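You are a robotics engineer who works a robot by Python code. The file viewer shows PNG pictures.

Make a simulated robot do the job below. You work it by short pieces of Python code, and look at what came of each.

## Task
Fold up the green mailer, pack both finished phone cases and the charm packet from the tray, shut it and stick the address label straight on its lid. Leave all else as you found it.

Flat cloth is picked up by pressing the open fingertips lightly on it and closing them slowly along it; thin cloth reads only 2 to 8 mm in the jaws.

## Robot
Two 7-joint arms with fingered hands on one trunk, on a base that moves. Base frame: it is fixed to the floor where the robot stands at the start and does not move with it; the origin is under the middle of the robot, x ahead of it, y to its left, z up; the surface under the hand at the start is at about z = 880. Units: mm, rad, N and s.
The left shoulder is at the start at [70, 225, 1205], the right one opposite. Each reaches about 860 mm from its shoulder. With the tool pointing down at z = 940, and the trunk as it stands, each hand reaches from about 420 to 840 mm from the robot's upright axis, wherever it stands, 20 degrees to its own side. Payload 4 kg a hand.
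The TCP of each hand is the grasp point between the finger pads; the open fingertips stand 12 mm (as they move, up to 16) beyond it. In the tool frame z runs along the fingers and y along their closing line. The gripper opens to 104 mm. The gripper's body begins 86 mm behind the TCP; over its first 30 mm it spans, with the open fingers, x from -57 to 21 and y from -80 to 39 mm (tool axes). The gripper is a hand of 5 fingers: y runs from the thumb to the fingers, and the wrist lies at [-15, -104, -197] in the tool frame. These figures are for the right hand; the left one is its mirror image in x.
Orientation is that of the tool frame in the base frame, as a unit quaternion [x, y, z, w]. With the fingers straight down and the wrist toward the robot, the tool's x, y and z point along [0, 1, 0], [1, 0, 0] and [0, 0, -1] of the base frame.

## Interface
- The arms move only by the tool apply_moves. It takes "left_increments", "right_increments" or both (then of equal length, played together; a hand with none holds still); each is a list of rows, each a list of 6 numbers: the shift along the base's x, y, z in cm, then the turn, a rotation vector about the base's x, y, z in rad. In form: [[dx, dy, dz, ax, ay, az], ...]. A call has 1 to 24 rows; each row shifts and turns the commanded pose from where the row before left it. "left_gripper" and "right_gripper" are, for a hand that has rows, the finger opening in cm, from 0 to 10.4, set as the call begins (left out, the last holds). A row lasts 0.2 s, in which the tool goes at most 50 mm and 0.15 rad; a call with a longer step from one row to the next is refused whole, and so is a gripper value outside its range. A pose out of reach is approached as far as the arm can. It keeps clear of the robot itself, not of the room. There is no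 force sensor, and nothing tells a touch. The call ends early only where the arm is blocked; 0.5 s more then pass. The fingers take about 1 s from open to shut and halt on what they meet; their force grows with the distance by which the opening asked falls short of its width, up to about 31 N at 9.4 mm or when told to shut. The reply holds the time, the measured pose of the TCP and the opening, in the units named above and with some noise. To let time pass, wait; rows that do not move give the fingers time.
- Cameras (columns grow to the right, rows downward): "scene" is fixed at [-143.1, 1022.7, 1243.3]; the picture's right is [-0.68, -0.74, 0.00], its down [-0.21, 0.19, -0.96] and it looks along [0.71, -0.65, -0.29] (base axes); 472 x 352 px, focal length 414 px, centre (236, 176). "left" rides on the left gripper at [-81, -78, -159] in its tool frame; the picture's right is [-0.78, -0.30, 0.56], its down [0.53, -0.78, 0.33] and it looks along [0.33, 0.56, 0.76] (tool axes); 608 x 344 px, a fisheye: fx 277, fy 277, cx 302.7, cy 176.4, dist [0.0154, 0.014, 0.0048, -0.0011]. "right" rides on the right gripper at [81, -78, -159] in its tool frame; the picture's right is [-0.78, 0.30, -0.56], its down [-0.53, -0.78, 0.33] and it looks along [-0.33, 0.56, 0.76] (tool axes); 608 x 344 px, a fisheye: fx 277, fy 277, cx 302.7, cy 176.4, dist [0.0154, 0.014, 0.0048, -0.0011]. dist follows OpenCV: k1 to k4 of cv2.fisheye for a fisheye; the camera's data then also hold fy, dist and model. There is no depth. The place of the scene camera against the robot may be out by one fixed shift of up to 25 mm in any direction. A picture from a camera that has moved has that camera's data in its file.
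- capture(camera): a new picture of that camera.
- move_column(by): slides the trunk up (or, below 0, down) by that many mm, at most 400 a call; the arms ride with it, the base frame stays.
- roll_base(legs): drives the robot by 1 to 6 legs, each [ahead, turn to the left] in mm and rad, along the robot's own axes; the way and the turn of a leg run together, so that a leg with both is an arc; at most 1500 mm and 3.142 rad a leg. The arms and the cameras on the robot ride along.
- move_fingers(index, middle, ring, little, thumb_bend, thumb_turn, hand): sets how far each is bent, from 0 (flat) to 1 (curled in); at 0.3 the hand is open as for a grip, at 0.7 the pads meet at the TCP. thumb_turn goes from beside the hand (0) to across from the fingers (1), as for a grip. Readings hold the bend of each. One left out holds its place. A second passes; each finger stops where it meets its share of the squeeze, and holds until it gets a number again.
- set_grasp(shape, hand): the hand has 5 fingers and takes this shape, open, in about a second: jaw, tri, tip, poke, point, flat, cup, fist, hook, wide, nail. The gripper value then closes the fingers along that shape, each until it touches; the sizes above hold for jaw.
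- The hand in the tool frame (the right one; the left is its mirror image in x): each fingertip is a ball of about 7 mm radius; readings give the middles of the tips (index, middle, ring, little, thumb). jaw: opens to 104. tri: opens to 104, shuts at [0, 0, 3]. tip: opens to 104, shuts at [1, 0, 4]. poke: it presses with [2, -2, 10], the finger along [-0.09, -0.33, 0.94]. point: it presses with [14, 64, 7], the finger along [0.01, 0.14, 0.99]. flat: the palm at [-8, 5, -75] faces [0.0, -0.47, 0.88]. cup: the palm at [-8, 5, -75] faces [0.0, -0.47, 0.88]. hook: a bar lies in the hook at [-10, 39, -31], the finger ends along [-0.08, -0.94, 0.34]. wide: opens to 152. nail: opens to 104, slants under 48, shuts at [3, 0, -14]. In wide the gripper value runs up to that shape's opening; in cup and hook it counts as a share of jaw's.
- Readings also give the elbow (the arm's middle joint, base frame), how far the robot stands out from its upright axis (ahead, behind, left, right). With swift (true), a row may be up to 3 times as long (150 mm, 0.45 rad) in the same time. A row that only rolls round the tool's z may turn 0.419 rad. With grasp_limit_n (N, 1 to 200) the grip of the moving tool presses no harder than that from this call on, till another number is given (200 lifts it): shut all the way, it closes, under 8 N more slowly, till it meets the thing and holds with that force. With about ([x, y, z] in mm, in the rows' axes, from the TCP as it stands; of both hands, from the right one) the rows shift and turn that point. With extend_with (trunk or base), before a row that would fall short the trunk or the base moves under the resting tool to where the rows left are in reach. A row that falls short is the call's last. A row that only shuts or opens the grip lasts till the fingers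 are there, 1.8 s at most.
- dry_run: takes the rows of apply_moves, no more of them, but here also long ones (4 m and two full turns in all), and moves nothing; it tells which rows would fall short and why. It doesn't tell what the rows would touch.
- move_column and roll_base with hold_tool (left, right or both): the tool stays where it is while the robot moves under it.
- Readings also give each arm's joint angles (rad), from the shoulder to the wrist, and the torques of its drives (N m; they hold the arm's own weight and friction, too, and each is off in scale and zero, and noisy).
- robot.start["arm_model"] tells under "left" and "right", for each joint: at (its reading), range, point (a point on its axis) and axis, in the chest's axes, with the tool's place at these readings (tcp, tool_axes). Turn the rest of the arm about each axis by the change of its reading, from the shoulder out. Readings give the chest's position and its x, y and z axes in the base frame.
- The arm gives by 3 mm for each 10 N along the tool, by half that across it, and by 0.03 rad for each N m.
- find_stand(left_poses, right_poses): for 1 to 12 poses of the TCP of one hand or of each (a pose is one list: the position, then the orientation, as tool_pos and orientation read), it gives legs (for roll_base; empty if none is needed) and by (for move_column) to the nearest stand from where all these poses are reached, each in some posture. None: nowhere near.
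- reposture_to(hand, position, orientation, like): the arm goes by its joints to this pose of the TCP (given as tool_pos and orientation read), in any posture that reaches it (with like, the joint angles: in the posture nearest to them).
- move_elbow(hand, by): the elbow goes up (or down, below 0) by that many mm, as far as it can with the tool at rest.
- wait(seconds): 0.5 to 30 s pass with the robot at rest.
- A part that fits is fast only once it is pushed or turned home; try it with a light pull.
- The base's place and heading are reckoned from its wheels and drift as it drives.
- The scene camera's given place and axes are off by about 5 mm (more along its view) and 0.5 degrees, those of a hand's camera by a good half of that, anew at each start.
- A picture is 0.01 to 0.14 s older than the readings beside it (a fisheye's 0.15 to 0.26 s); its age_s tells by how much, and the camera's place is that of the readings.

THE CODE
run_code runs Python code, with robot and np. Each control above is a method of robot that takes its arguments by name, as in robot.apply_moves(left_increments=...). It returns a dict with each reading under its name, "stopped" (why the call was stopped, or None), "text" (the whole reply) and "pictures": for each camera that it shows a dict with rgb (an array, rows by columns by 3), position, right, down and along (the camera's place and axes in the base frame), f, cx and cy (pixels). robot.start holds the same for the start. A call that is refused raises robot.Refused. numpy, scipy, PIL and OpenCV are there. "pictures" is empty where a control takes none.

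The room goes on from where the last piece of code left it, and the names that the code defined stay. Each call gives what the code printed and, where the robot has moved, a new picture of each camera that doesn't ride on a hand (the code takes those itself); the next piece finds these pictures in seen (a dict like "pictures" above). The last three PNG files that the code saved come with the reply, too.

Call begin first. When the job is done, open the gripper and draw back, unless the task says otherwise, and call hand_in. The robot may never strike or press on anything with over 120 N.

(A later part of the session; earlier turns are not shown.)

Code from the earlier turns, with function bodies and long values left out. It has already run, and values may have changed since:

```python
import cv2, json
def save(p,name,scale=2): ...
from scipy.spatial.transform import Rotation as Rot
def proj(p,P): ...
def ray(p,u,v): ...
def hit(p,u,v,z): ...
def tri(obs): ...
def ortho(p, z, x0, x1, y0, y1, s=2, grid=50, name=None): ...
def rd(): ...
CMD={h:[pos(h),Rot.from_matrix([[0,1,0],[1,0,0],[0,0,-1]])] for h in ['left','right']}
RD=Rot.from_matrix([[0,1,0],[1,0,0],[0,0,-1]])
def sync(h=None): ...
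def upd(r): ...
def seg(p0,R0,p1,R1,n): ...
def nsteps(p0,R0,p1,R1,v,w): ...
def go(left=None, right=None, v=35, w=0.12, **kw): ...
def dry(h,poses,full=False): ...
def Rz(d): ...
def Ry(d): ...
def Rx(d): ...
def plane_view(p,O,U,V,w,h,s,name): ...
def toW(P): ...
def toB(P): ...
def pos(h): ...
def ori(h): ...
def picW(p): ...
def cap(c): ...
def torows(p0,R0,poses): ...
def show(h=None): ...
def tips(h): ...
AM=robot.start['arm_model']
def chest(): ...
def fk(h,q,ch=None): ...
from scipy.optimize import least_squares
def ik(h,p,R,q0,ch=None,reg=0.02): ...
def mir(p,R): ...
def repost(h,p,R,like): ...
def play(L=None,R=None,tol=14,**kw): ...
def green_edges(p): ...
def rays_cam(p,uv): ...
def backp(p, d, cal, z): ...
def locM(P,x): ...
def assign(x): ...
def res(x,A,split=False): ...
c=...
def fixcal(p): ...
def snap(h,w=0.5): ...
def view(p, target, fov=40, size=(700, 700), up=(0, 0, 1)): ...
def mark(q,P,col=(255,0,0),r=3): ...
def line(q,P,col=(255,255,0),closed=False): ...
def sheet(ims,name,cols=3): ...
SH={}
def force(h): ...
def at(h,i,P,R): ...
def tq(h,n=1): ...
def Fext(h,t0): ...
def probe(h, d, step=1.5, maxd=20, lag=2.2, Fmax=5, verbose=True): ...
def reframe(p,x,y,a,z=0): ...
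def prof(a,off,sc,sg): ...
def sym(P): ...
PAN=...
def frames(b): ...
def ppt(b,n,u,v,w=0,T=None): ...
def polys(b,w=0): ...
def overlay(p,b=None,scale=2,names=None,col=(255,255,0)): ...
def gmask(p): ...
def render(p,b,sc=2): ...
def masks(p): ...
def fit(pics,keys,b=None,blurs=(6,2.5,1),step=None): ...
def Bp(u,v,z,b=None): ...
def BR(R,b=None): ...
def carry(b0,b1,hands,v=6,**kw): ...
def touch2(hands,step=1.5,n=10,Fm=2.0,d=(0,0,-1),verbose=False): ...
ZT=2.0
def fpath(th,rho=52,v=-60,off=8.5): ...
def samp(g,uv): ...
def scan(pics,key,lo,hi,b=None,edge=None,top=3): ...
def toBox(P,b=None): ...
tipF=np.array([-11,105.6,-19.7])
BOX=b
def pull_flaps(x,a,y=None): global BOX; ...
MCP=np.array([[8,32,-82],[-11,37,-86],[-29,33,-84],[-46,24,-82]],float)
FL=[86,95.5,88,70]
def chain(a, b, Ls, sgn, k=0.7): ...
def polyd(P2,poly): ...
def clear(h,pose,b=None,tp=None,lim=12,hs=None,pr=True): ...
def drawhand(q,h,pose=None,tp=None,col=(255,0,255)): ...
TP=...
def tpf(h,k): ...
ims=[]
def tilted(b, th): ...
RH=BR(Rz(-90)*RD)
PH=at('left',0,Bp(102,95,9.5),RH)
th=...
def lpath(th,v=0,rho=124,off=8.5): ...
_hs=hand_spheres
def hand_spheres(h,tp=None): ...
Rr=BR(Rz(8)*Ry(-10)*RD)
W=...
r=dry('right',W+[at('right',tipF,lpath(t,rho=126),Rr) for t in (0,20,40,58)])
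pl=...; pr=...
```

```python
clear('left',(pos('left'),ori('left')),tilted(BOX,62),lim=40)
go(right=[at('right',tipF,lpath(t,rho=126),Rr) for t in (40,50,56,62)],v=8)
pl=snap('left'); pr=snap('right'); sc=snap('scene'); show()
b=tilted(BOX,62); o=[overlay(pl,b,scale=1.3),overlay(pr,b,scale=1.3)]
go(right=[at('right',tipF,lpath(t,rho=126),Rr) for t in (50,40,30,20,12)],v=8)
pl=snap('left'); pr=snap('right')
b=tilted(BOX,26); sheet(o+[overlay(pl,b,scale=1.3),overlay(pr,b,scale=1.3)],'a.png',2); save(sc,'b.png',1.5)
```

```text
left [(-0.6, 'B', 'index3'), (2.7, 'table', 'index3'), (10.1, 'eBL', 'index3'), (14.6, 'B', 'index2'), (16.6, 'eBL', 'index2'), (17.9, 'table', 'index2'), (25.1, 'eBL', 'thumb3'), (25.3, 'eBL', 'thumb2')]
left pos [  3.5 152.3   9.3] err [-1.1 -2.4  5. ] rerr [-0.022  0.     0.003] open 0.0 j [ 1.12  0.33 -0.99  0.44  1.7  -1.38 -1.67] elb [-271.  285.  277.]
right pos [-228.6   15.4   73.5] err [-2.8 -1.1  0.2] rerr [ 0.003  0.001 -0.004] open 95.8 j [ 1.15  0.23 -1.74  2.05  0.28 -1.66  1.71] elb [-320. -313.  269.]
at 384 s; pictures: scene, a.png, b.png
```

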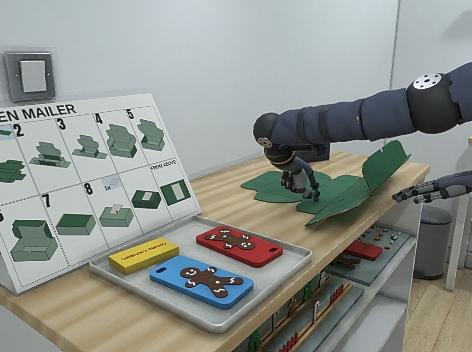

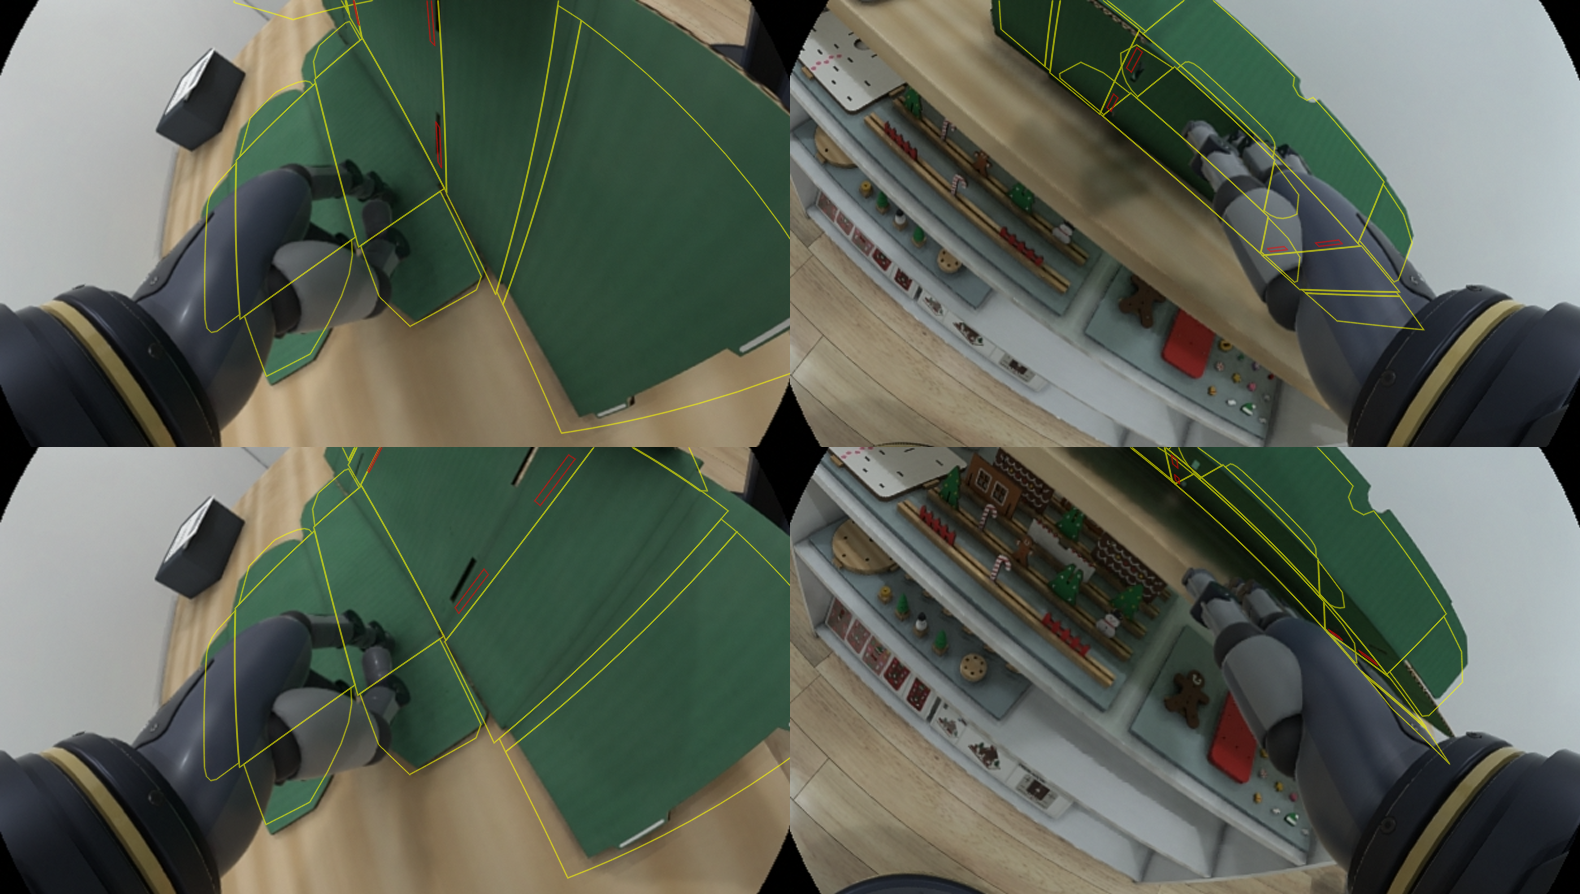

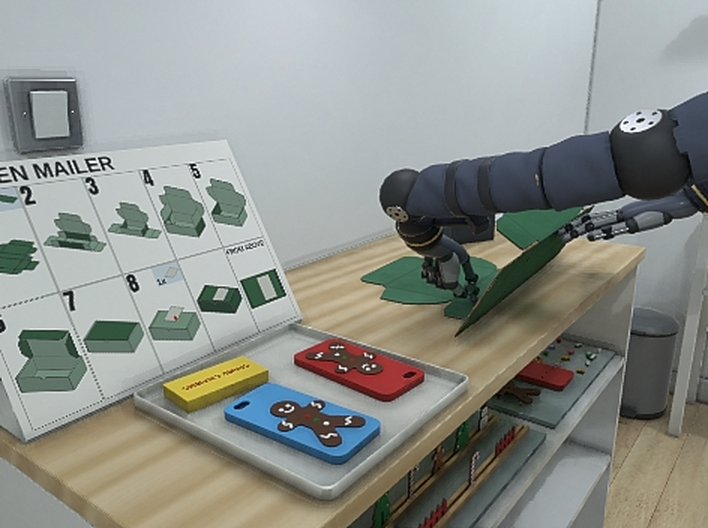

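```python
go(right=[(CMD['right'][0]+[-40,-40,0],None),(Bp(-130,-200,200),BR(Rz(10)*RD))])
go(left=(CMD['left'][0]+[0,0,20],None),v=3)
go(left=[(CMD['left'][0]+[0,70,110],None),(Bp(-40,230,220),BR(Rz(-10)*RD))])
pl=snap('left'); pr=snap('right'); sc=snap('scene'); show()
def fit_tilt(pics,b,th):
    M=[masks(p) for p in pics]; x=np.array([b['x'],b['y'],b['a'],th])+1000
    for bl in (8,3,1):
        def f(x):
            c=tilted(dict(b,x=x[0]-1000,y=x[1]-1000,a=x[2]-1000),x[3]-1000)
            return np.concatenate([cv2.GaussianBlur((render(p,c)-g)*ok,(0,0),bl)[::bl,::bl].ravel() for p,(g,ok) in zip(pics,M)]).astype(float)
        s=least_squares(f,x,diff_step=[.0006,.0006,.0002,.0005],max_nfev=12); x=s.x
    x=x-1000; print(x.round(1),s.cost); return dict(b,x=x[0],y=x[1],a=x[2]),x[3]
b,th=fit_tilt([pl,pr],BOX,31); c=tilted(b,th)
sheet([overlay(pl,c,scale=1.3),overlay(pr,c,scale=1.3)],'a.png',2)
```

```text
left pos [  3.7 152.5   8.9] err [-0.9 -2.3  4.6] rerr [-0.022  0.     0.003] open 0.0 j [ 1.12  0.33 -0.99  0.44  1.7  -1.38 -1.67] elb [-273.  283.  280.]
right pos [-292.3 -124.1  129.9] err [-16.   52.2 -72.1] rerr [ 0.007 -0.059 -0.013] open 95.8 j [ 1.33  0.73 -1.73  2.51  0.5  -1.59  1.66] elb [-380. -457.  341.]
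Traceback (most recent call last):
  File "code41", line 2, in <module>
    go(right=[(CMD['right'][0]+[-40,-40,0],None),(Bp(-130,-200,200),BR(Rz(10)*RD))])
    ~~^^^^^^^^^^^^^^^^^^^^^^^^^^^^^^^^^^^^^^^^^^^^^^^^^^^^^^^^^^^^^^^^^^^^^^^^^^^^^^
  File "code3", line 54, in go
    return play(out.get('left'),out.get('right'),**kw)
  File "code13", line 20, in play
    raise RuntimeError('move ended early / off')
RuntimeError: move ended early / off
at 386 s; pictures: scene
```

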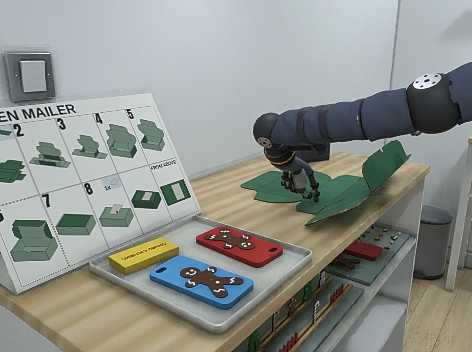

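```python
go(right=[((-250,-150,190),BR(Rz(10)*RD)),((-190,-220,220),BR(Rz(5)*RD))]); show('right')
go(left=(CMD['left'][0]+[0,0,20],None),v=3)
go(left=[(CMD['left'][0]+[0,70,110],None),(Bp(-40,230,220),BR(Rz(-10)*RD))])
pl=snap('left'); pr=snap('right'); sc=snap('scene'); show()
def fit_tilt(pics,b,th):
    M=[masks(p) for p in pics]; x=np.array([b['x'],b['y'],b['a'],th])+1000
    for bl in (8,3,1):
        def f(x):
            c=tilted(dict(b,x=x[0]-1000,y=x[1]-1000,a=x[2]-1000),x[3]-1000)
            return np.concatenate([cv2.GaussianBlur((render(p,c)-g)*ok,(0,0),bl)[::bl,::bl].ravel() for p,(g,ok) in zip(pics,M)]).astype(float)
        s=least_squares(f,x,diff_step=[.0006,.0006,.0002,.0005],max_nfev=12); x=s.x
    x=x-1000; print(x.round(1),s.cost); return dict(b,x=x[0],y=x[1],a=x[2]),x[3]
b,th=fit_tilt([pl,pr],BOX,31); c=tilted(b,th)
sheet([overlay(pl,c,scale=1.3),overlay(pr,c,scale=1.3)],'a.png',2)
```

```text
right pos [-190.2 -219.5  225. ] err [-0.2  0.5  5. ] rerr [-0.006  0.001 -0.001] open 95.8 j [ 1.58  0.97 -1.52  2.23  1.01 -1.38  1.22] elb [-437. -506.  409.]
left pos [-144.5  239.4  220.8] err [-0.6 -3.2 -1.2] rerr [-0.001 -0.003  0.004] open 95.9 j [ 1.01  1.26 -0.89  2.17  1.1  -1.27  0.7 ] elb [-435.  517.  356.]
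right pos [-187.8 -218.1  225.6] err [2.2 1.9 5.6] rerr [-0.005  0.004 -0.004] open 95.8 j [ 1.57  0.97 -1.52  2.23  1.   -1.38  1.22] elb [-435. -508.  410.]
[-121.8   -1.2   -1.4   32. ] 415.61960343092267
at 395 s; pictures: scene, a.png
```

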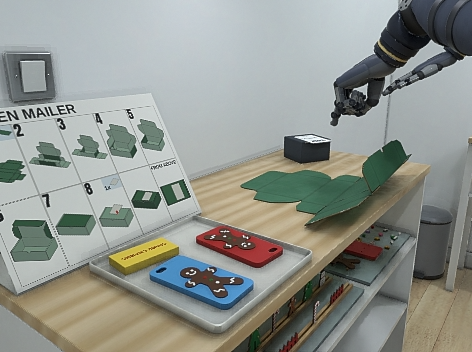

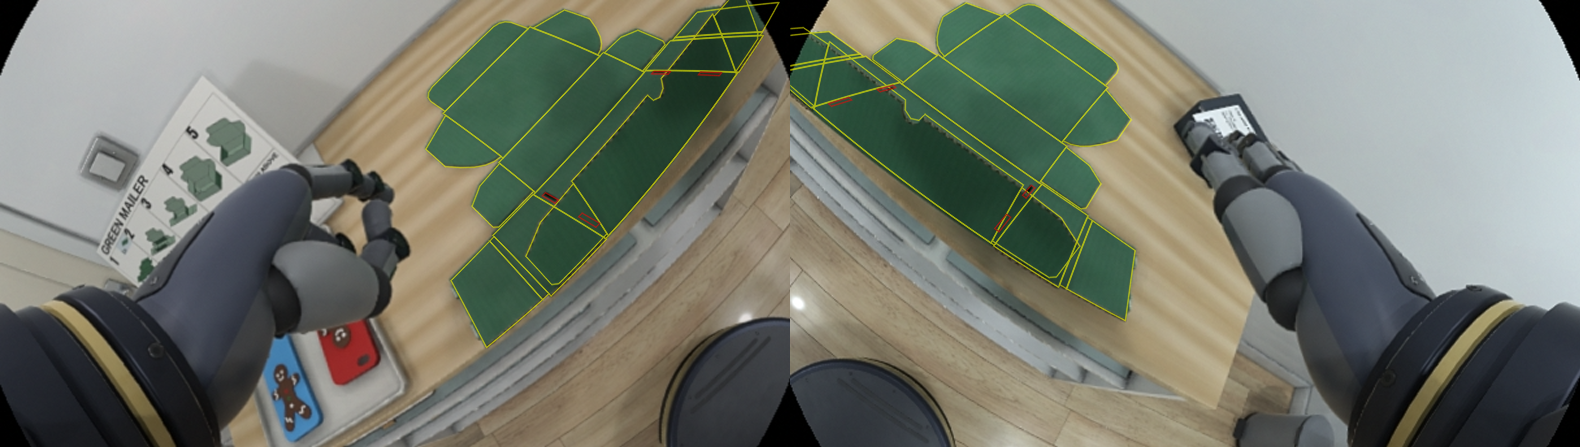

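```python
BOX=b
upd(robot.roll_base(legs=[[90,np.radians(3)]])); upd(robot.wait(seconds=0.5)); sync(); print(chest()[0])
go(left=(Bp(-10,220,200),BR(Ry(8)*RD)),right=(Bp(-10,-220,200),BR(Ry(8)*RD)))
for h,s in (('left','flat'),('right','jaw')): upd(robot.set_grasp(shape=s,hand=h))
pl=snap('left'); pr=snap('right'); BOX,th=fit_tilt([pl,pr],BOX,32)
def Rpush(thh,beta,s=-1):
    t=np.radians(thh); y0=np.array([np.sin(t),0,-np.cos(t)]); z0=np.array([0,-s,0.]); be=np.radians(beta)
    z=np.cos(be)*z0-np.sin(be)*y0; y=np.cos(be)*y0+np.sin(be)*z0
    return BR(Rot.from_matrix(np.stack([np.cross(y,z),y,z],1)))
hsj=hand_spheres('right',tpf('right','jaw'))
def push_pose(th,thh,beta,rho=115,v=-98,lid=8,off=9):
    b=dict(BOX,B=th,lid=lid); P=ppt(b,'lid',68.8+rho,v,-off)
    return at('right',TP['jaw'][1],P,Rpush(thh,beta)),b
q=np.array([0.8,0.72,-0.8,1.5,-0.6,-1.0,0.0])
for th_,thh in ((25,35),(45,50),(65,70),(90,90),(117,105)):
    ps,b=push_pose(th_,thh,22); print(th_,ps[0].round()); clear('right',ps,b,hs=hsj,lim=5)
    for q0 in ([0.8,0.72,-0.8,1.2,0.6,-1.0,-1.5],[0.8,0.4,-0.4,1.2,-1,-1.0,0],[0.8,0.4,-0.4,1.2,2,-1.0,-2]):
        q,e=ik('right',*ps,np.array(q0)); print('    ',q.round(2),round(e,2),fk('right',q)[2][[3,5]].round().tolist())
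```

```text
[-571.07050152   -2.99704782  408.5       ]
[-119.8   -2.1   -1.1   31.3] 962.6404706250744
25 [  31. -130.  100.]
   right [(0.6, 'DR', 'index2'), (0.6, 'DR', 'index3'), (0.6, 'lid', 'index3'), (1.0, 'lid', 'middle3'), (1.6, 'DR', 'index1'), (1.8, 'DR', 'middle3'), (3.5, 'DR', 'ring3'), (3.5, 'lid', 'ring3')]
     [ 0.98  0.55 -1.4   0.81 -0.3   1.12 -2.59] 0.0 [[-273.0, -396.0, 249.0], [1.0, -351.0, 111.0]]
     [ 1.24  0.51 -2.1   0.81 -2.77 -1.13  0.28] 0.0 [[-240.0, -387.0, 303.0], [1.0, -351.0, 111.0]]
     [ 1.14  0.55 -1.8   0.81  0.08  1.1  -2.75] 0.0 [[-255.0, -396.0, 280.0], [1.0, -351.0, 111.0]]
45 [  -3. -129.  127.]
   right [(1.0, 'lid', 'middle3'), (1.8, 'DR', 'middle3'), (2.0, 'DR', 'ring3'), (2.0, 'lid', 'ring3'), (2.1, 'DR', 'index3'), (2.1, 'lid', 'index3'), (2.2, 'DR', 'index2'), (3.2, 'DR', 'index1')]
     [ 0.9   0.7  -1.28  1.12 -0.34  0.96 -2.79] 0.0 [[-309.0, -437.0, 247.0], [-35.0, -350.0, 130.0]]
     [ 1.26  0.68 -1.98  1.12 -2.82 -0.96 -0.01] 0.0 [[-267.0, -435.0, 318.0], [-35.0, -350.0, 130.0]]
     [ 0.75  0.65 -0.98  1.12  2.52 -1.02  0.5 ] 0.0 [[-324.0, -424.0, 216.0], [-35.0, -350.0, 130.0]]
65 [ -48. -128.  136.]
   right [(1.0, 'lid', 'middle3'), (1.8, 'DR', 'middle3'), (2.0, 'DR', 'ring3'), (2.0, 'lid', 'ring3'), (2.1, 'DR', 'index3'), (2.1, 'lid', 'index3'), (2.2, 'DR', 'index2'), (3.2, 'DR', 'index1')]
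     [ 0.4   0.5  -0.37  1.34  2.06 -1.15  0.39] 0.0 [[-387.0, -388.0, 145.0], [-79.0, -349.0, 130.0]]
     [ 1.17  0.82 -1.84  1.34 -2.83 -0.86 -0.41] 0.0 [[-303.0, -468.0, 310.0], [-79.0, -349.0, 130.0]]
     [ 0.64  0.76 -0.95  1.34  2.62 -0.9   0.11] 0.0 [[-361.0, -451.0, 213.0], [-79.0, -349.0, 130.0]]
90 [-104. -127.  131.]
   right [(0.5, 'DR', 'ring3'), (0.5, 'lid', 'ring3'), (1.0, 'lid', 'middle3'), (1.3, 'DR', 'little3'), (1.4, 'DR', 'little2'), (1.8, 'DR', 'middle3'), (2.9, 'DR', 'ring2'), (3.6, 'DR', 'index3')]
     [ 0.21  0.53 -0.3   1.51  2.14 -1.1   0.01] 0.0 [[-438.0, -396.0, 131.0], [-131.0, -348.0, 116.0]]
     [ 1.01  0.93 -1.71  1.51 -2.83 -0.83 -0.85] 0.0 [[-343.0, -491.0, 293.0], [-131.0, -348.0, 116.0]]
     [ 0.45  0.82 -0.84  1.51  2.69 -0.86 -0.32] 0.0 [[-406.0, -466.0, 201.0], [-131.0, -348.0, 116.0]]
117 [-158. -126.  105.]
   right [(-5.3, 'DR', 'little3'), (-4.2, 'DR', 'little2'), (-3.0, 'DR', 'ring3'), (-3.0, 'lid', 'ring3'), (-0.9, 'DR', 'ring2'), (1.0, 'lid', 'middle3'), (1.5, 'DR', 'ring1'), (1.8, 'DR', 'middle3')]
     [ 0.04  0.51 -0.22  1.59  2.17 -1.14 -0.34] 0.0 [[-487.0, -387.0, 118.0], [-181.0, -347.0, 85.0]]
     [ 0.21 -0.27  0.66  1.59  1.31 -1.98 -0.2 ] 0.0 [[-426.0, -157.0, 97.0], [-181.0, -347.0, 85.0]]
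     [ 0.24  0.83 -0.73  1.59  2.71 -0.9  -0.68] 0.0 [[-450.0, -466.0, 184.0], [-181.0, -347.0, 85.0]]
at 403 s; pictures: scene
```

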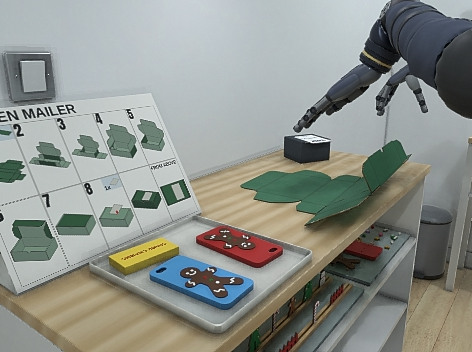

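```python
upd(robot.move_fingers(index=0.1,middle=0.12,ring=0.1,hand='left')); print(rd()['left_fingertips'])
RHf=BR(Rz(-20)*Ry(6)*RD)
def about_back(pose,th,b=None):
    b=b or BOX; o=Bp(68.8,0,0,b); Rr_=Rot.from_rotvec(Rz(b['a']).apply([0,1,0])*np.radians(th))
    return (Rr_.apply(pose[0]-o)+o,Rr_*pose[1])
PH=at('left',1,Bp(25,0,10),RHf)
print(toBox(PH[0]+PH[1].apply(rd()['left_fingertips'])).round(1))
clear('left',PH,dict(BOX,B=25),lim=15); clear('left',PH,dict(BOX,B=117,lid=12),lim=25)
up=lambda ps,d:(ps[0]+[0,0,d],ps[1])
W=[up(about_back(PH,32),90),up(about_back(PH,32),15)]+[up(about_back(PH,t),3) for t in (28,20,12,4)]
for w in W[:2]: clear('left',w,tilted(BOX,31.5),lim=20)
dry('left',W)
```

```text
[[-9.2, 84.9, -12.7], [11.0, 89.0, -6.7], [31.5, 87.5, -13.1], [54.9, 74.9, -35.8], [-40.3, 56.3, -46.8]]
[[ 14.8 -17.8  16.4]
 [ 25.   -0.   10. ]
 [ 31.2  19.5  16.5]
 [ 29.7  45.   40.4]
 [-19.2 -38.5  53.3]]
   left [(0.2, 'bot', 'middle3'), (3.5, 'table', 'middle3'), (6.6, 'bot', 'index3'), (6.7, 'bot', 'ring3'), (9.9, 'table', 'index3'), (10.0, 'table', 'ring3'), (11.7, 'F', 'thumb1'), (13.0, 'F', 'thumb2')]
   left [(-5.8, 'tuck', 'cuff'), (0.2, 'bot', 'middle3'), (3.5, 'table', 'middle3'), (5.2, 'lid', 'little1'), (5.2, 'lid', 'little2'), (6.6, 'bot', 'index3'), (6.7, 'bot', 'ring3'), (7.3, 'lid', 'little3')]
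   left []
   left [(13.6, 'bot', 'middle3'), (18.9, 'F', 'thumb2')]
every row is in reach
left fingertips at the last pose, as now bent (base frame): [[386.0, 92.0, 903.0], [391.0, 111.0, 895.0], [392.0, 131.0, 902.0], [387.0, 157.0, 926.0], [361.0, 64.0, 943.0]]
at 406 s; pictures: scene
```

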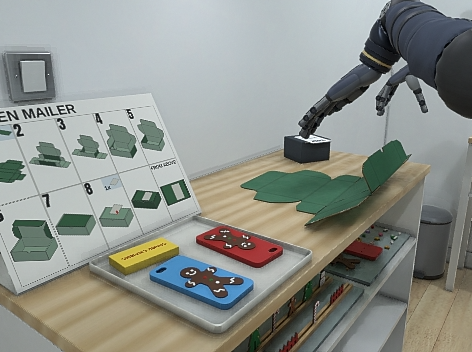

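```python
upd(robot.set_grasp(shape='flat',hand='left')); hsf=hand_spheres('left'); tl=np.array(rd()['left_fingertips'])
res_=[]
for u in (0,10,20,30):
  for v in (-20,20,60):
    for yaw in (10,-10,-30,-50):
      for pit in (-4,2,8):
        ps=at('left',1,Bp(u,v,10),BR(Rz(yaw)*Ry(pit)*RD))
        o=[c for c in clear('left',ps,dict(BOX,B=118,lid=12),hs=hsf,lim=40,pr=False) if c[1] not in('bot','table','SL','SR')]
        res_.append((o[0][0],u,v,yaw,pit,o[0][1:]))
res_.sort(reverse=True)
for r_ in res_[:14]: print(r_)
```

```text
(6.3, 30, 60, 10, 8, ('tuck', 'cuff'))
(6.3, 30, 20, 10, 8, ('tuck', 'cuff'))
(6.3, 30, -20, 10, 8, ('tuck', 'cuff'))
(2.0, 30, 20, -10, 8, ('F', 'thumb1'))
(0.9, 20, 60, 10, 8, ('F', 'thumb1'))
(0.9, 20, 20, 10, 8, ('F', 'thumb1'))
(0.9, 20, -20, 10, 8, ('F', 'thumb1'))
(0.1, 30, 60, -10, 8, ('F', 'thumb1'))
(0.1, 30, 60, -30, 8, ('F', 'thumb1'))
(0.1, 30, -20, -10, 8, ('F', 'thumb1'))
(-0.7, 20, 20, -10, 8, ('F', 'thumb1'))
(-0.8, 30, 60, -50, 2, ('eBL', 'little2'))
(-1.9, 20, 60, -50, 8, ('DL', 'palm'))
(-2.7, 30, 20, -50, 2, ('DL', 'cuff'))
at 409 s; pictures: scene
```

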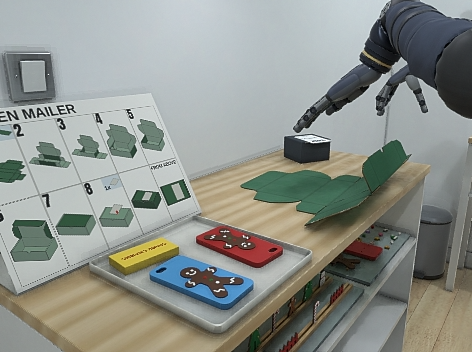

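```python
RHf=BR(Rz(10)*Ry(7)*RD); PH=at('left',1,Bp(32,0,10),RHf)
W=[up(about_back(PH,32),90),up(about_back(PH,32),15)]+[up(about_back(PH,t),2) for t in (28,20,12,4)]
go(right=(Bp(-10,-290,220),BR(RD)))
r=dry('left',W)
if 'every row' in r['text']:
    go(left=W[0]); go(left=W[1],v=15); go(left=W[2:],v=6,w=0.05)
    go(left=up(PH,2),v=6,w=0.05)
    touch2(('left',),step=2,Fm=8); show('left')
    pl=snap('left'); pr=snap('right')
    b=fit([pl,pr],['x','y','a','B'],dict(BOX,B=28)); 
    sheet([overlay(pl,b,scale=1.3),overlay(pr,b,scale=1.3)],'a.png',2)
```

```text
every row is in reach
left fingertips at the last pose, as now bent (base frame): [[399.0, 90.0, 902.0], [397.0, 114.0, 894.0], [382.0, 131.0, 901.0], [355.0, 142.0, 917.0], [380.0, 49.0, 931.0]]
left contact: tips [16.5 10.3 15.7 29.1 41.6] err [ 1.4 -0.3  4.3] F [0.3 0.4 9.7]
left pos [-191.3  -30.     0.2] err [ 1.4 -0.3  4.3] rerr [ 0.004 -0.032 -0.004] open 96.2 j [ 1.2   0.22 -1.91  1.99  0.58 -1.65  2.12] elb [-190.  260.  280.]
{'x': -121.3, 'y': -2.7, 'a': -1.0, 'B': 29.5} cost 1336.3
at 432 s; pictures: scene, a.png
```

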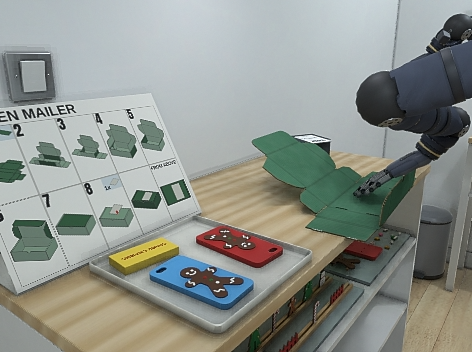

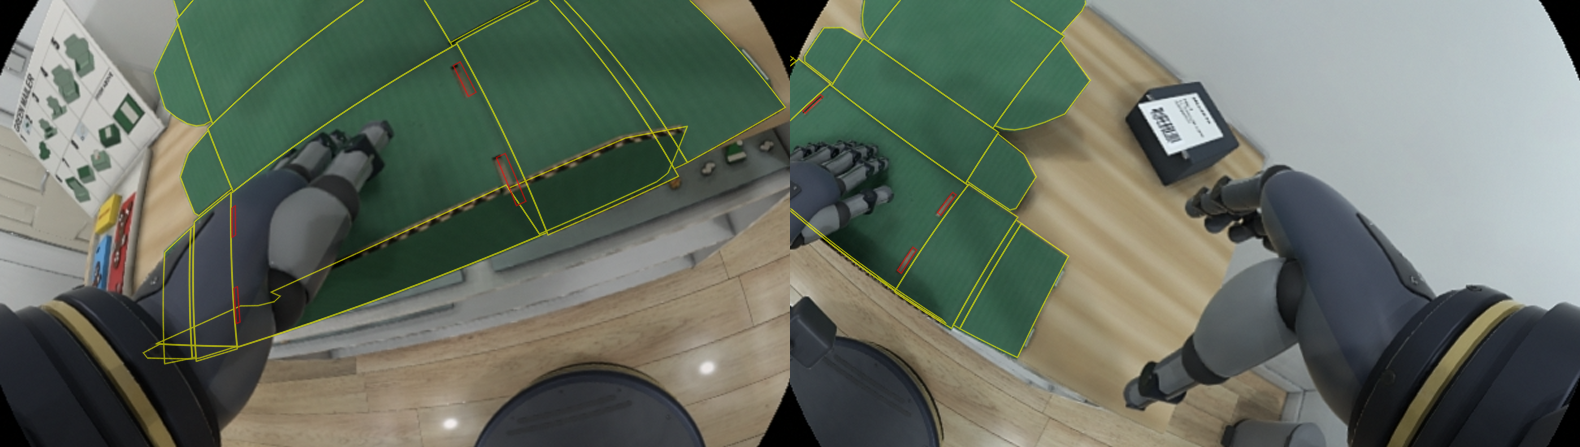

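```python
BOX=b
def arm_clear(h,q,b=None,pr=True):
    P=fk(h,q)[2]; C=np.vstack([np.linspace(P[3],P[4],5),np.linspace(P[4],P[5],10)]); T=frames(b or BOX); out=[]
    for n in PAN:
        Q=(C-T[n][1])@T[n][0]; d=np.hypot(polyd(Q[:,:2],np.array(PAN[n][2],float)),Q[:,2])-48
        out.append((round(float(d.min())),n))
    out.sort(); return out[:2]
def swivels(h,pose,q0,j3s,b=None):
    lo,hi=np.array(AM[h]['range']).T; q=np.array(q0,float)
    for j3 in j3s:
        def f(q):
            pp,Rm,_,_=fk(h,q); return np.r_[(pp-pose[0])/10,20*Rot.from_matrix(Rm@pose[1].as_matrix().T).as_rotvec(),q[2]-j3]
        s=least_squares(f,np.clip(q,lo+1e-3,hi-1e-3),bounds=(lo,hi)); q=s.x
        print(q.round(2),round(s.cost,3),fk(h,q)[2][[3,4]].round().tolist(),arm_clear(h,q,b))
swivels('left',CMD['left'],rd()['left_joint angles'],[-1.9,-1.6,-1.3,-1.0,-0.7],dict(BOX,B=118,lid=12))
```

```text
[ 1.2   0.23 -1.9   1.98  0.6  -1.62  2.1 ] 0.0 [[-191.0, 263.0, 278.0], [-206.0, 168.0, 248.0]] [(-17, 'tuck'), (42, 'lid')]
[ 0.89  0.29 -1.6   1.98  0.37 -1.77  1.81] 0.0 [[-241.0, 282.0, 200.0], [-241.0, 181.0, 193.0]] [(3, 'tuck'), (42, 'lid')]
[ 0.58  0.25 -1.3   1.98  0.11 -1.85  1.5 ] 0.0 [[-309.0, 274.0, 135.0], [-289.0, 175.0, 147.0]] [(15, 'tuck'), (62, 'lid')]
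[ 0.27  0.11 -1.    1.98 -0.21 -1.83  1.13] 0.0 [[-395.0, 235.0, 88.0], [-350.0, 147.0, 114.0]] [(15, 'tuck'), (62, 'lid')]
[-0.05 -0.17 -0.7   1.98 -0.55 -1.66  0.71] 0.0 [[-496.0, 151.0, 80.0], [-421.0, 88.0, 108.0]] [(15, 'tuck'), (62, 'lid')]
at 432 s; pictures: none, as the robot has not moved
```

```python
upd(robot.move_elbow(hand='left',by=-135)); show('left')
upd(robot.move_fingers(thumb_bend=0.42,hand='right')); print(rd()['right_fingertips'])
hsj=hand_spheres('right')
P0,_=push_pose(29.5,38,22,lid=0,off=16)
side=lambda ps,d:(ps[0]+Rz(BOX['a']).apply([0,d,0]),ps[1])
W=[(Bp(0,-270,230),Rpush(80,-30)),(Bp(60,-240,200),Rpush(55,10)),up(side(P0,-100),60),side(P0,-85),P0]
ARC=[push_pose(t,th_,22,lid=l)[0] for t,th_,l in ((32,40,3),(45,50,8),(65,70,8),(90,92,8),(105,104,8),(115,112,8))]
r=dry('right',W+ARC)
for w in W: clear('right',w,BOX,hs=hsj,lim=15)
for w,t in zip(ARC[3:],(90,105,115)): clear('right',w,dict(BOX,B=t,lid=8),hs=hsj,lim=15)
S,N=hsj
for w in W+ARC[:2]:
    C=w[1].apply(S[:,:3])+w[0]; m=(C[:,0]+S[:,3]>80)&(C[:,1]-S[:,3]<-225); print('near dispenser lowest',(C[m,2]-S[m,3]).min() if m.any() else None)
```

```text
left pos [-191.8  -29.7    0.6] err [0.9 0.  4.7] rerr [ 0.003 -0.028 -0.   ] open 96.2 j [ 0.65  0.26 -1.38  1.99  0.14 -1.85  1.58] elb [-292.  276.  150.]
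[[6.5, 58.6, 2.7], [-11.4, 58.4, 3.7], [-28.5, 60.5, 0.6], [-43.3, 56.1, -19.2], [3.3, -45.0, 3.3]]
every row is in reach
right fingertips at the last pose, as now bent (base frame): [[405.0, 13.0, 1003.0], [411.0, 16.0, 987.0], [420.0, 15.0, 972.0], [433.0, -2.0, 959.0], [329.0, -47.0, 964.0]]
   right []
   right []
   right []
   right [(9.9, 'table', 'palm'), (12.3, 'table', 'little1'), (12.3, 'table', 'little2'), (12.4, 'table', 'little3')]
   right [(5.8, 'DR', 'index2'), (5.8, 'DR', 'index3'), (5.8, 'lid', 'index3'), (6.6, 'DR', 'index1'), (7.9, 'lid', 'middle3'), (8.2, 'DR', 'middle3'), (9.9, 'table', 'palm'), (12.3, 'table', 'little1')]
   right [(0.9, 'lid', 'middle3'), (1.3, 'DR', 'middle3'), (1.9, 'DR', 'ring2'), (1.9, 'DR', 'ring3'), (2.2, 'lid', 'ring3'), (2.3, 'DR', 'little3'), (2.4, 'DR', 'little2'), (2.7, 'DR', 'ring1')]
   right [(0.6, 'DR', 'little3'), (0.9, 'DR', 'little2'), (0.9, 'lid', 'middle3'), (1.0, 'DR', 'ring2'), (1.0, 'DR', 'ring3'), (1.3, 'DR', 'middle3'), (1.3, 'lid', 'ring3'), (1.8, 'DR', 'ring1')]
   right [(-0.5, 'DR', 'little3'), (-0.0, 'DR', 'little2'), (0.4, 'DR', 'ring2'), (0.4, 'DR', 'ring3'), (0.7, 'lid', 'ring3'), (0.9, 'lid', 'middle3'), (1.2, 'DR', 'ring1'), (1.3, 'DR', 'middle3')]
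near dispenser lowest None
near dispenser lowest None
near dispenser lowest 99.26994860604603
near dispenser lowest 39.26994860604603
near dispenser lowest 124.94548164483713
near dispenser lowest 144.16666363446862
near dispenser lowest None
at 437 s; pictures: scene
```

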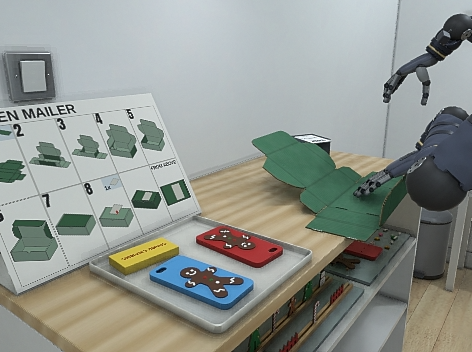

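```python
tray=[toW((*p,880))[:2] for p in ((270,470),(570,515),(535,790),(215,745))]
OBS={'disp':(np.array([(128,-231),(167,-232),(255,-289),(193,-386),(97,-327),(87,-295)],float),77),
     'tray':(np.array(tray),28),
     'sheet':(np.array([toW((*p,880))[:2] for p in ((572,479),(790,520),(720,930),(501,891))]),275),
     'wall':(np.array([(345-0.096*800,-800),(345+0.096*800,800),(900,800),(900,-800)]),2000)}
def obs_clear(h,pose,hs=None,lim=30):
    S,N=hs or hand_spheres(h); C=pose[1].apply(S[:,:3])+pose[0]; out=[]
    for n,(P,z) in OBS.items():
        d=np.hypot(polyd(C[:,:2],P),np.maximum(C[:,2]-z,0))-S[:,3]; k=d.argmin()
        if d[k]<lim: out.append((round(float(d[k])),n,str(N[k])))
    return out
def check(h,W,b=None,hs=None,lim=10,n=5,start=True):
    hs=hs or hand_spheres(h); prev=CMD[h] if start else W[0]
    for i,w in enumerate(W):
        best={}
        for ps in seg(np.array(prev[0],float),prev[1],np.array(w[0],float),w[1],n):
            for d,a,c in clear(h,ps,b,hs=hs,lim=lim,pr=False)+obs_clear(h,ps,hs,lim+10):
                if a not in best or d<best[a][0]: best[a]=(d,c)
        print('  ',h,i,sorted([(d,a,c) for a,(d,c) in best.items()])[:6]); prev=w
check('right',W)
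```

```text
right 0 []
   right 1 []
   right 2 []
   right 3 [(7, 'disp', 'palm'), (9.9, 'table', 'palm')]
   right 4 [(5.8, 'DR', 'index3'), (5.8, 'lid', 'index3'), (9.9, 'table', 'palm'), (17, 'disp', 'palm')]
at 437 s; pictures: none, as the robot has not moved
```

```python
P0,_=push_pose(29.5,31,20,rho=103,lid=0,off=15)
W=[(Bp(0,-270,230),Rpush(80,-30)),(Bp(60,-240,200),Rpush(55,10)),up(side(P0,-82),60),side(P0,-82),P0]
check('right',W)
go(right=W[:3]); show('right'); go(right=W[3],v=15); go(right=W[4],v=12); show('right')
pl=snap('left'); pr=snap('right')
sheet([overlay(pl,scale=1.3),overlay(pr,scale=1.3)],'a.png',2)
```

```text
right 0 []
   right 1 []
   right 2 []
   right 3 []
   right 4 [(6.2, 'DR', 'index2'), (6.8, 'lid', 'middle3'), (8.9, 'eBR', 'little1')]
right pos [  23.6 -211.   152.7] err [ 0.7 -1.2 -0.6] rerr [ 0.007 -0.    -0.   ] open 89.0 j [ 0.68  0.45 -0.24  0.92  1.82 -1.54  1.03] elb [-313. -377.  184.]
right pos [  25.1 -127.9   91.1] err [ 0.9 -0.1 -2.2] rerr [ 0.006 -0.002  0.001] open 89.0 j [ 0.63  0.3  -0.27  0.87  1.74 -1.41  0.94] elb [-312. -332.  161.]
at 450 s; pictures: scene, a.png
```

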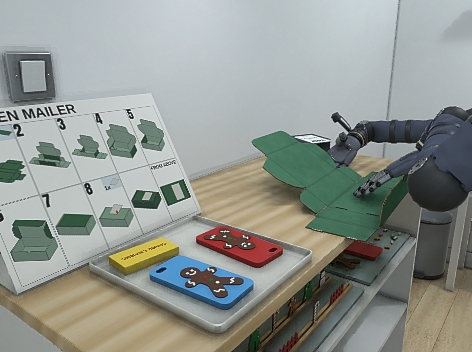

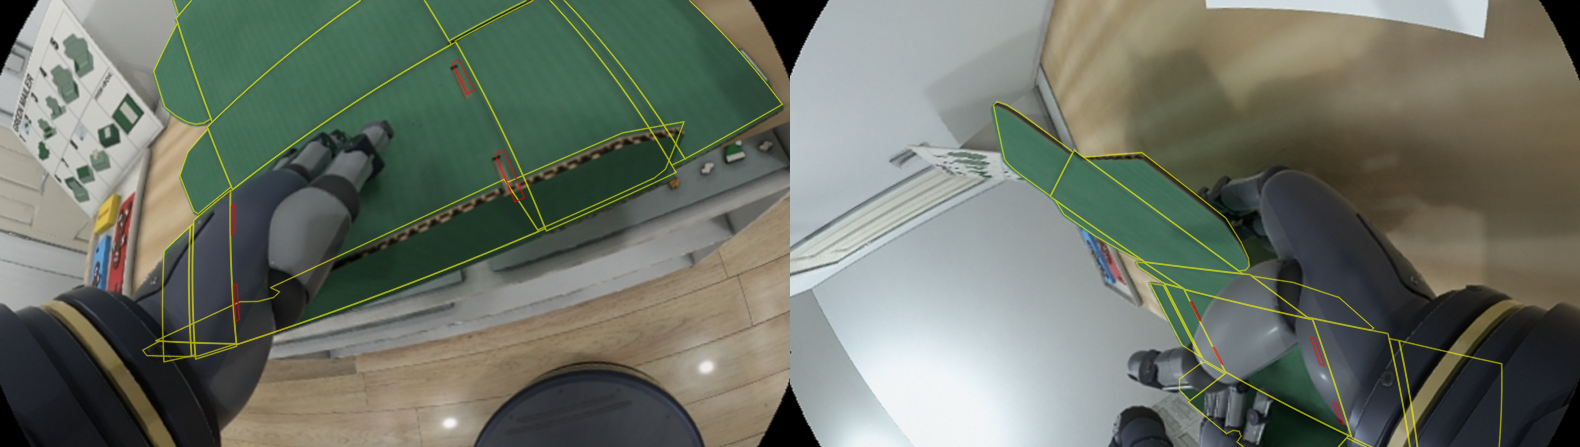

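```python
def arc(ts): return [push_pose(t,t+float(np.interp(t,[30,60,90,117],[4,5,2,-3])),22,rho=108,lid=float(np.interp(t,[30,45],[2,7])))[0] for t in ts]
go(right=arc([33,40,50,60,70,80,90,98,105]),v=14,w=0.12); show()
pl=snap('left'); pr=snap('right'); sc=snap('scene')
b=fit([pl,pr],['x','y','a','B','lid','DR'],dict(BOX,B=105,lid=7)); 
sheet([overlay(pl,b,scale=1.3),overlay(pr,b,scale=1.3)],'a.png',2)
```

```text
left pos [-192.2  -29.5    0.6] err [0.5 0.2 4.7] rerr [ 0.004 -0.029 -0.003] open 96.2 j [ 0.64  0.26 -1.38  1.99  0.13 -1.85  1.57] elb [-293.  275.  147.]
right pos [-132.1 -125.3  106.6] err [ 0.9  1.6 -1.2] rerr [ 0.    -0.007  0.003] open 86.3 j [ 0.1   0.27  0.01  1.51  1.89 -1.37 -0.2 ] elb [-462. -320.   88.]
{'x': -121.8, 'y': -5.2, 'a': -1.6, 'B': 106.8, 'lid': 3.3, 'DR': 3.5} cost 2012.9
at 455 s; pictures: scene, a.png
```

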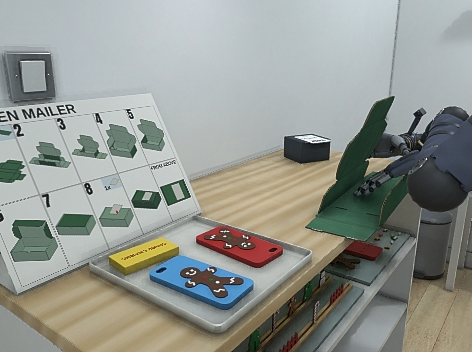

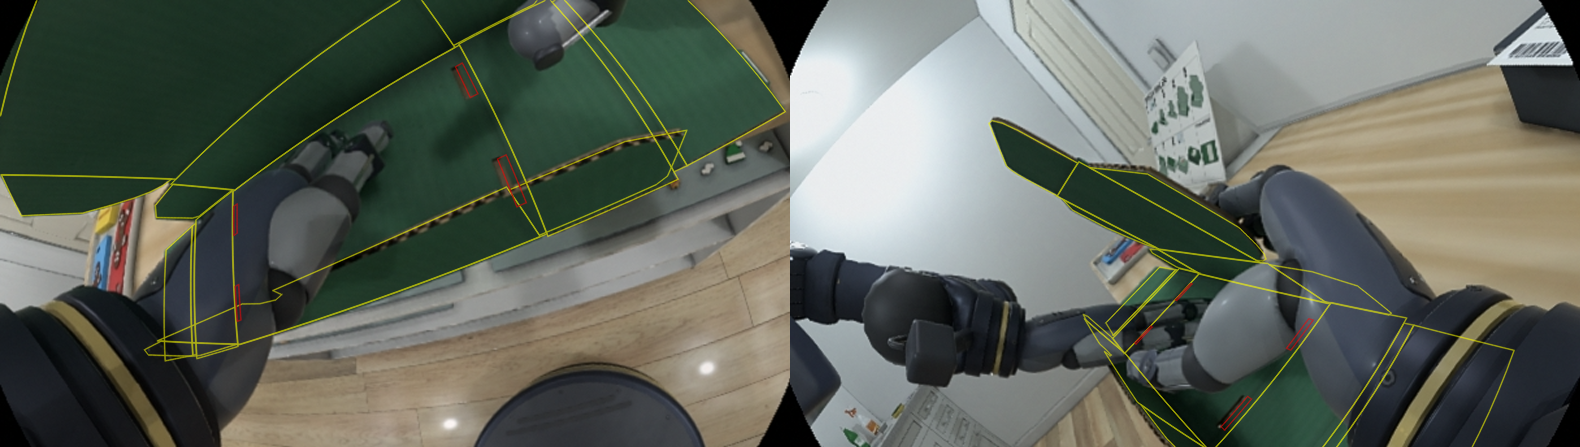

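```python
BOX=b
clear('right',arc([113])[0],dict(BOX,B=115,lid=4),lim=10)
go(right=arc([109,113]),v=8); pl=snap('left'); pr=snap('right')
b=fit([pl,pr],['x','y','a','B','lid','DR'],dict(BOX,B=115,lid=4),blurs=(3,1)); o=[overlay(pl,b,scale=1.3),overlay(pr,b,scale=1.3)]
go(right=arc([100,90,80,72]),v=8); pl=snap('left',1); pr=snap('right')
b=fit([pl,pr],['x','y','a','B','lid','DR'],dict(b,B=88,lid=0,DR=0)); 
sheet(o+[overlay(pl,b,scale=1.3),overlay(pr,b,scale=1.3)],'a.png',2)
```

```text
right [(2.5, 'lid', 'middle3'), (2.9, 'DR', 'middle3'), (3.1, 'DR', 'ring3'), (3.1, 'lid', 'ring3'), (3.2, 'lid', 'index3'), (3.3, 'DR', 'index3'), (3.8, 'DR', 'ring2'), (4.7, 'DR', 'index2')]
{'x': -121.6, 'y': -5.3, 'a': -1.6, 'B': 115.1, 'lid': 3.7, 'DR': 3.5} cost 2345.6
{'x': -121.5, 'y': -5.1, 'a': -1.6, 'B': 83.0, 'lid': -3.3, 'DR': 0.8} cost 2284.4
at 463 s; pictures: scene, a.png
```

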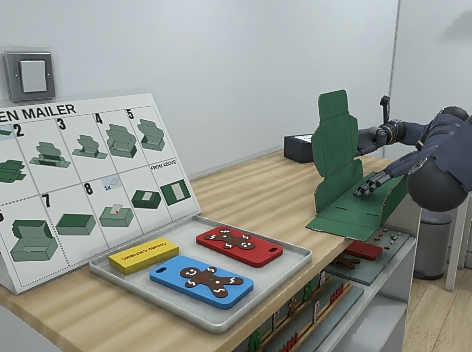

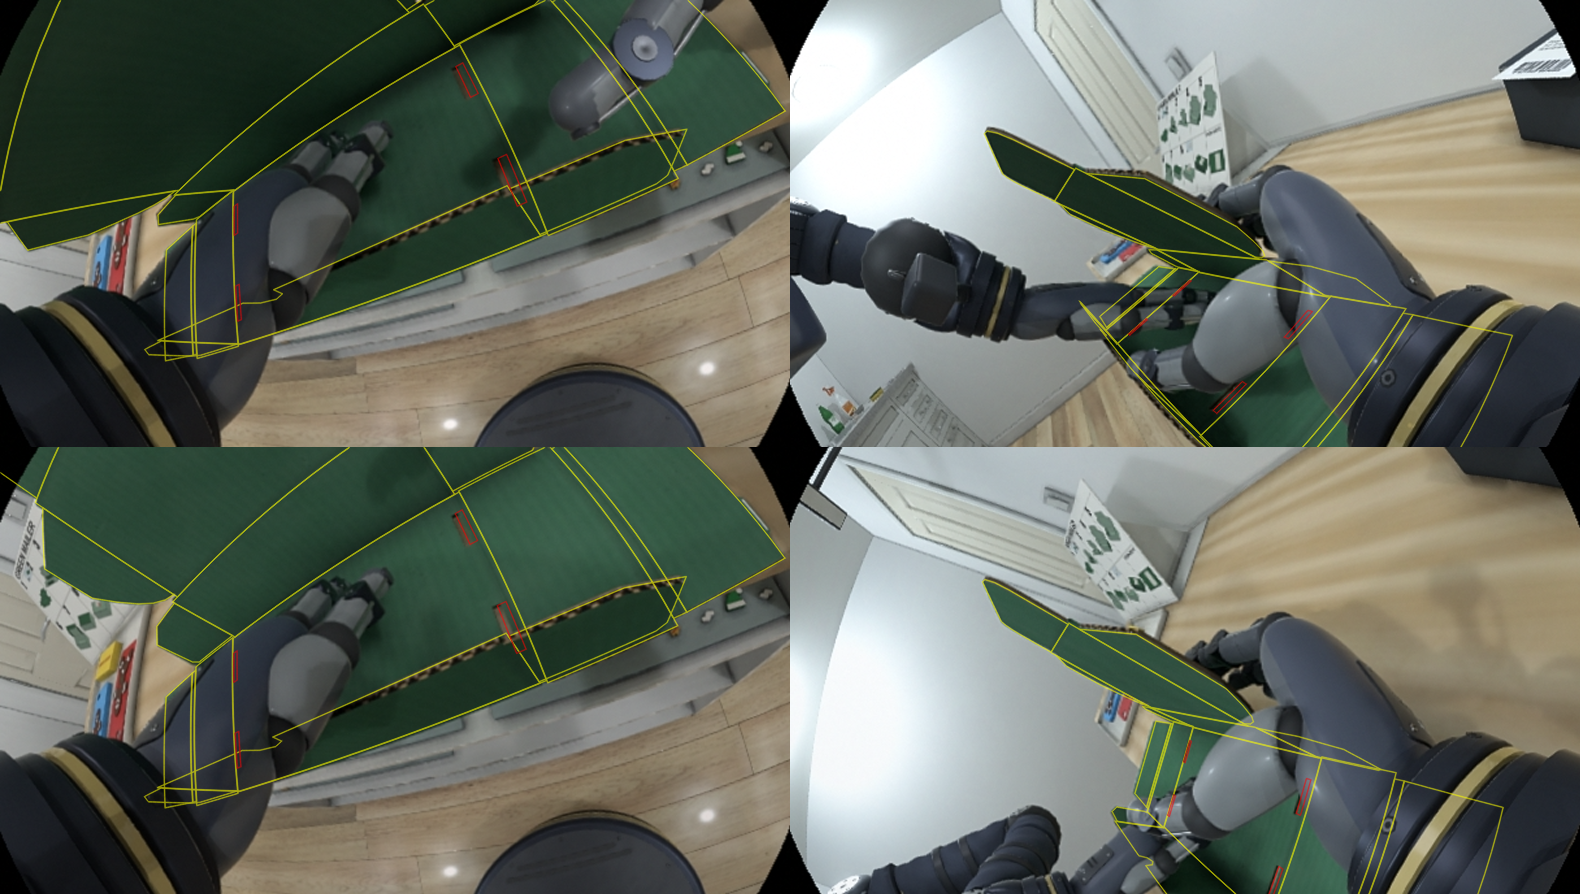

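```python
BOX=b
upd(robot.move_fingers(thumb_bend=0.55,hand='right'))
clear('right',arc([120])[0],dict(BOX,B=119,lid=7),lim=15); clear('left',(pos('left'),ori('left')),dict(BOX,B=119,lid=7),lim=10)
go(right=arc([85,100,110,116,120]),v=10); pl=snap('left'); pr=snap('right'); show()
b=fit([pl,pr],['x','y','a','B','lid','DR'],dict(BOX,B=121,lid=4),blurs=(3,1)); o=[overlay(pl,b,scale=1.3),overlay(pr,b,scale=1.3)]
go(right=arc([110,100,90,78]),v=8); pl=snap('left',1); pr=snap('right'); sc=snap('scene')
b=fit([pl,pr],['x','y','a','B','lid','DR'],dict(b,B=88,lid=0,DR=0)); 
sheet(o+[overlay(pl,b,scale=1.3),overlay(pr,b,scale=1.3)],'a.png',2)
```

```text
right [(-1.0, 'lid', 'middle3'), (-0.7, 'DR', 'ring2'), (-0.7, 'DR', 'ring3'), (-0.6, 'lid', 'ring3'), (-0.4, 'DR', 'middle3'), (0.7, 'DR', 'little3'), (1.1, 'lid', 'index3'), (1.2, 'DR', 'index3')]
   left [(-2.9, 'bot', 'middle3'), (0.4, 'table', 'middle3'), (1.0, 'F', 'thumb1'), (2.8, 'bot', 'ring3'), (2.9, 'F', 'palm'), (3.6, 'bot', 'index3'), (6.1, 'table', 'ring3'), (6.9, 'table', 'index3')]
left pos [-190.7  -30.5    0.3] err [ 2.  -0.8  4.4] rerr [ 0.004 -0.029 -0.003] open 96.2 j [ 0.64  0.26 -1.38  1.99  0.13 -1.85  1.57] elb [-291.  277.  149.]
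right pos [-159.1 -125.5   84.4] err [ 0.2  2.9 -1.6] rerr [ 0.001  0.002 -0.001] open 70.9 j [ 0.03  0.23  0.06  1.52  1.92 -1.42 -0.48] elb [-486. -306.   86.]
{'x': -122.0, 'y': -2.8, 'a': -1.4, 'B': 121.8, 'lid': 2.2, 'DR': 2.5} cost 2370.3
{'x': -121.7, 'y': -3.6, 'a': -1.6, 'B': 92.0, 'lid': -3.6, 'DR': 0.9} cost 2234.3
at 473 s; pictures: scene, a.png
```

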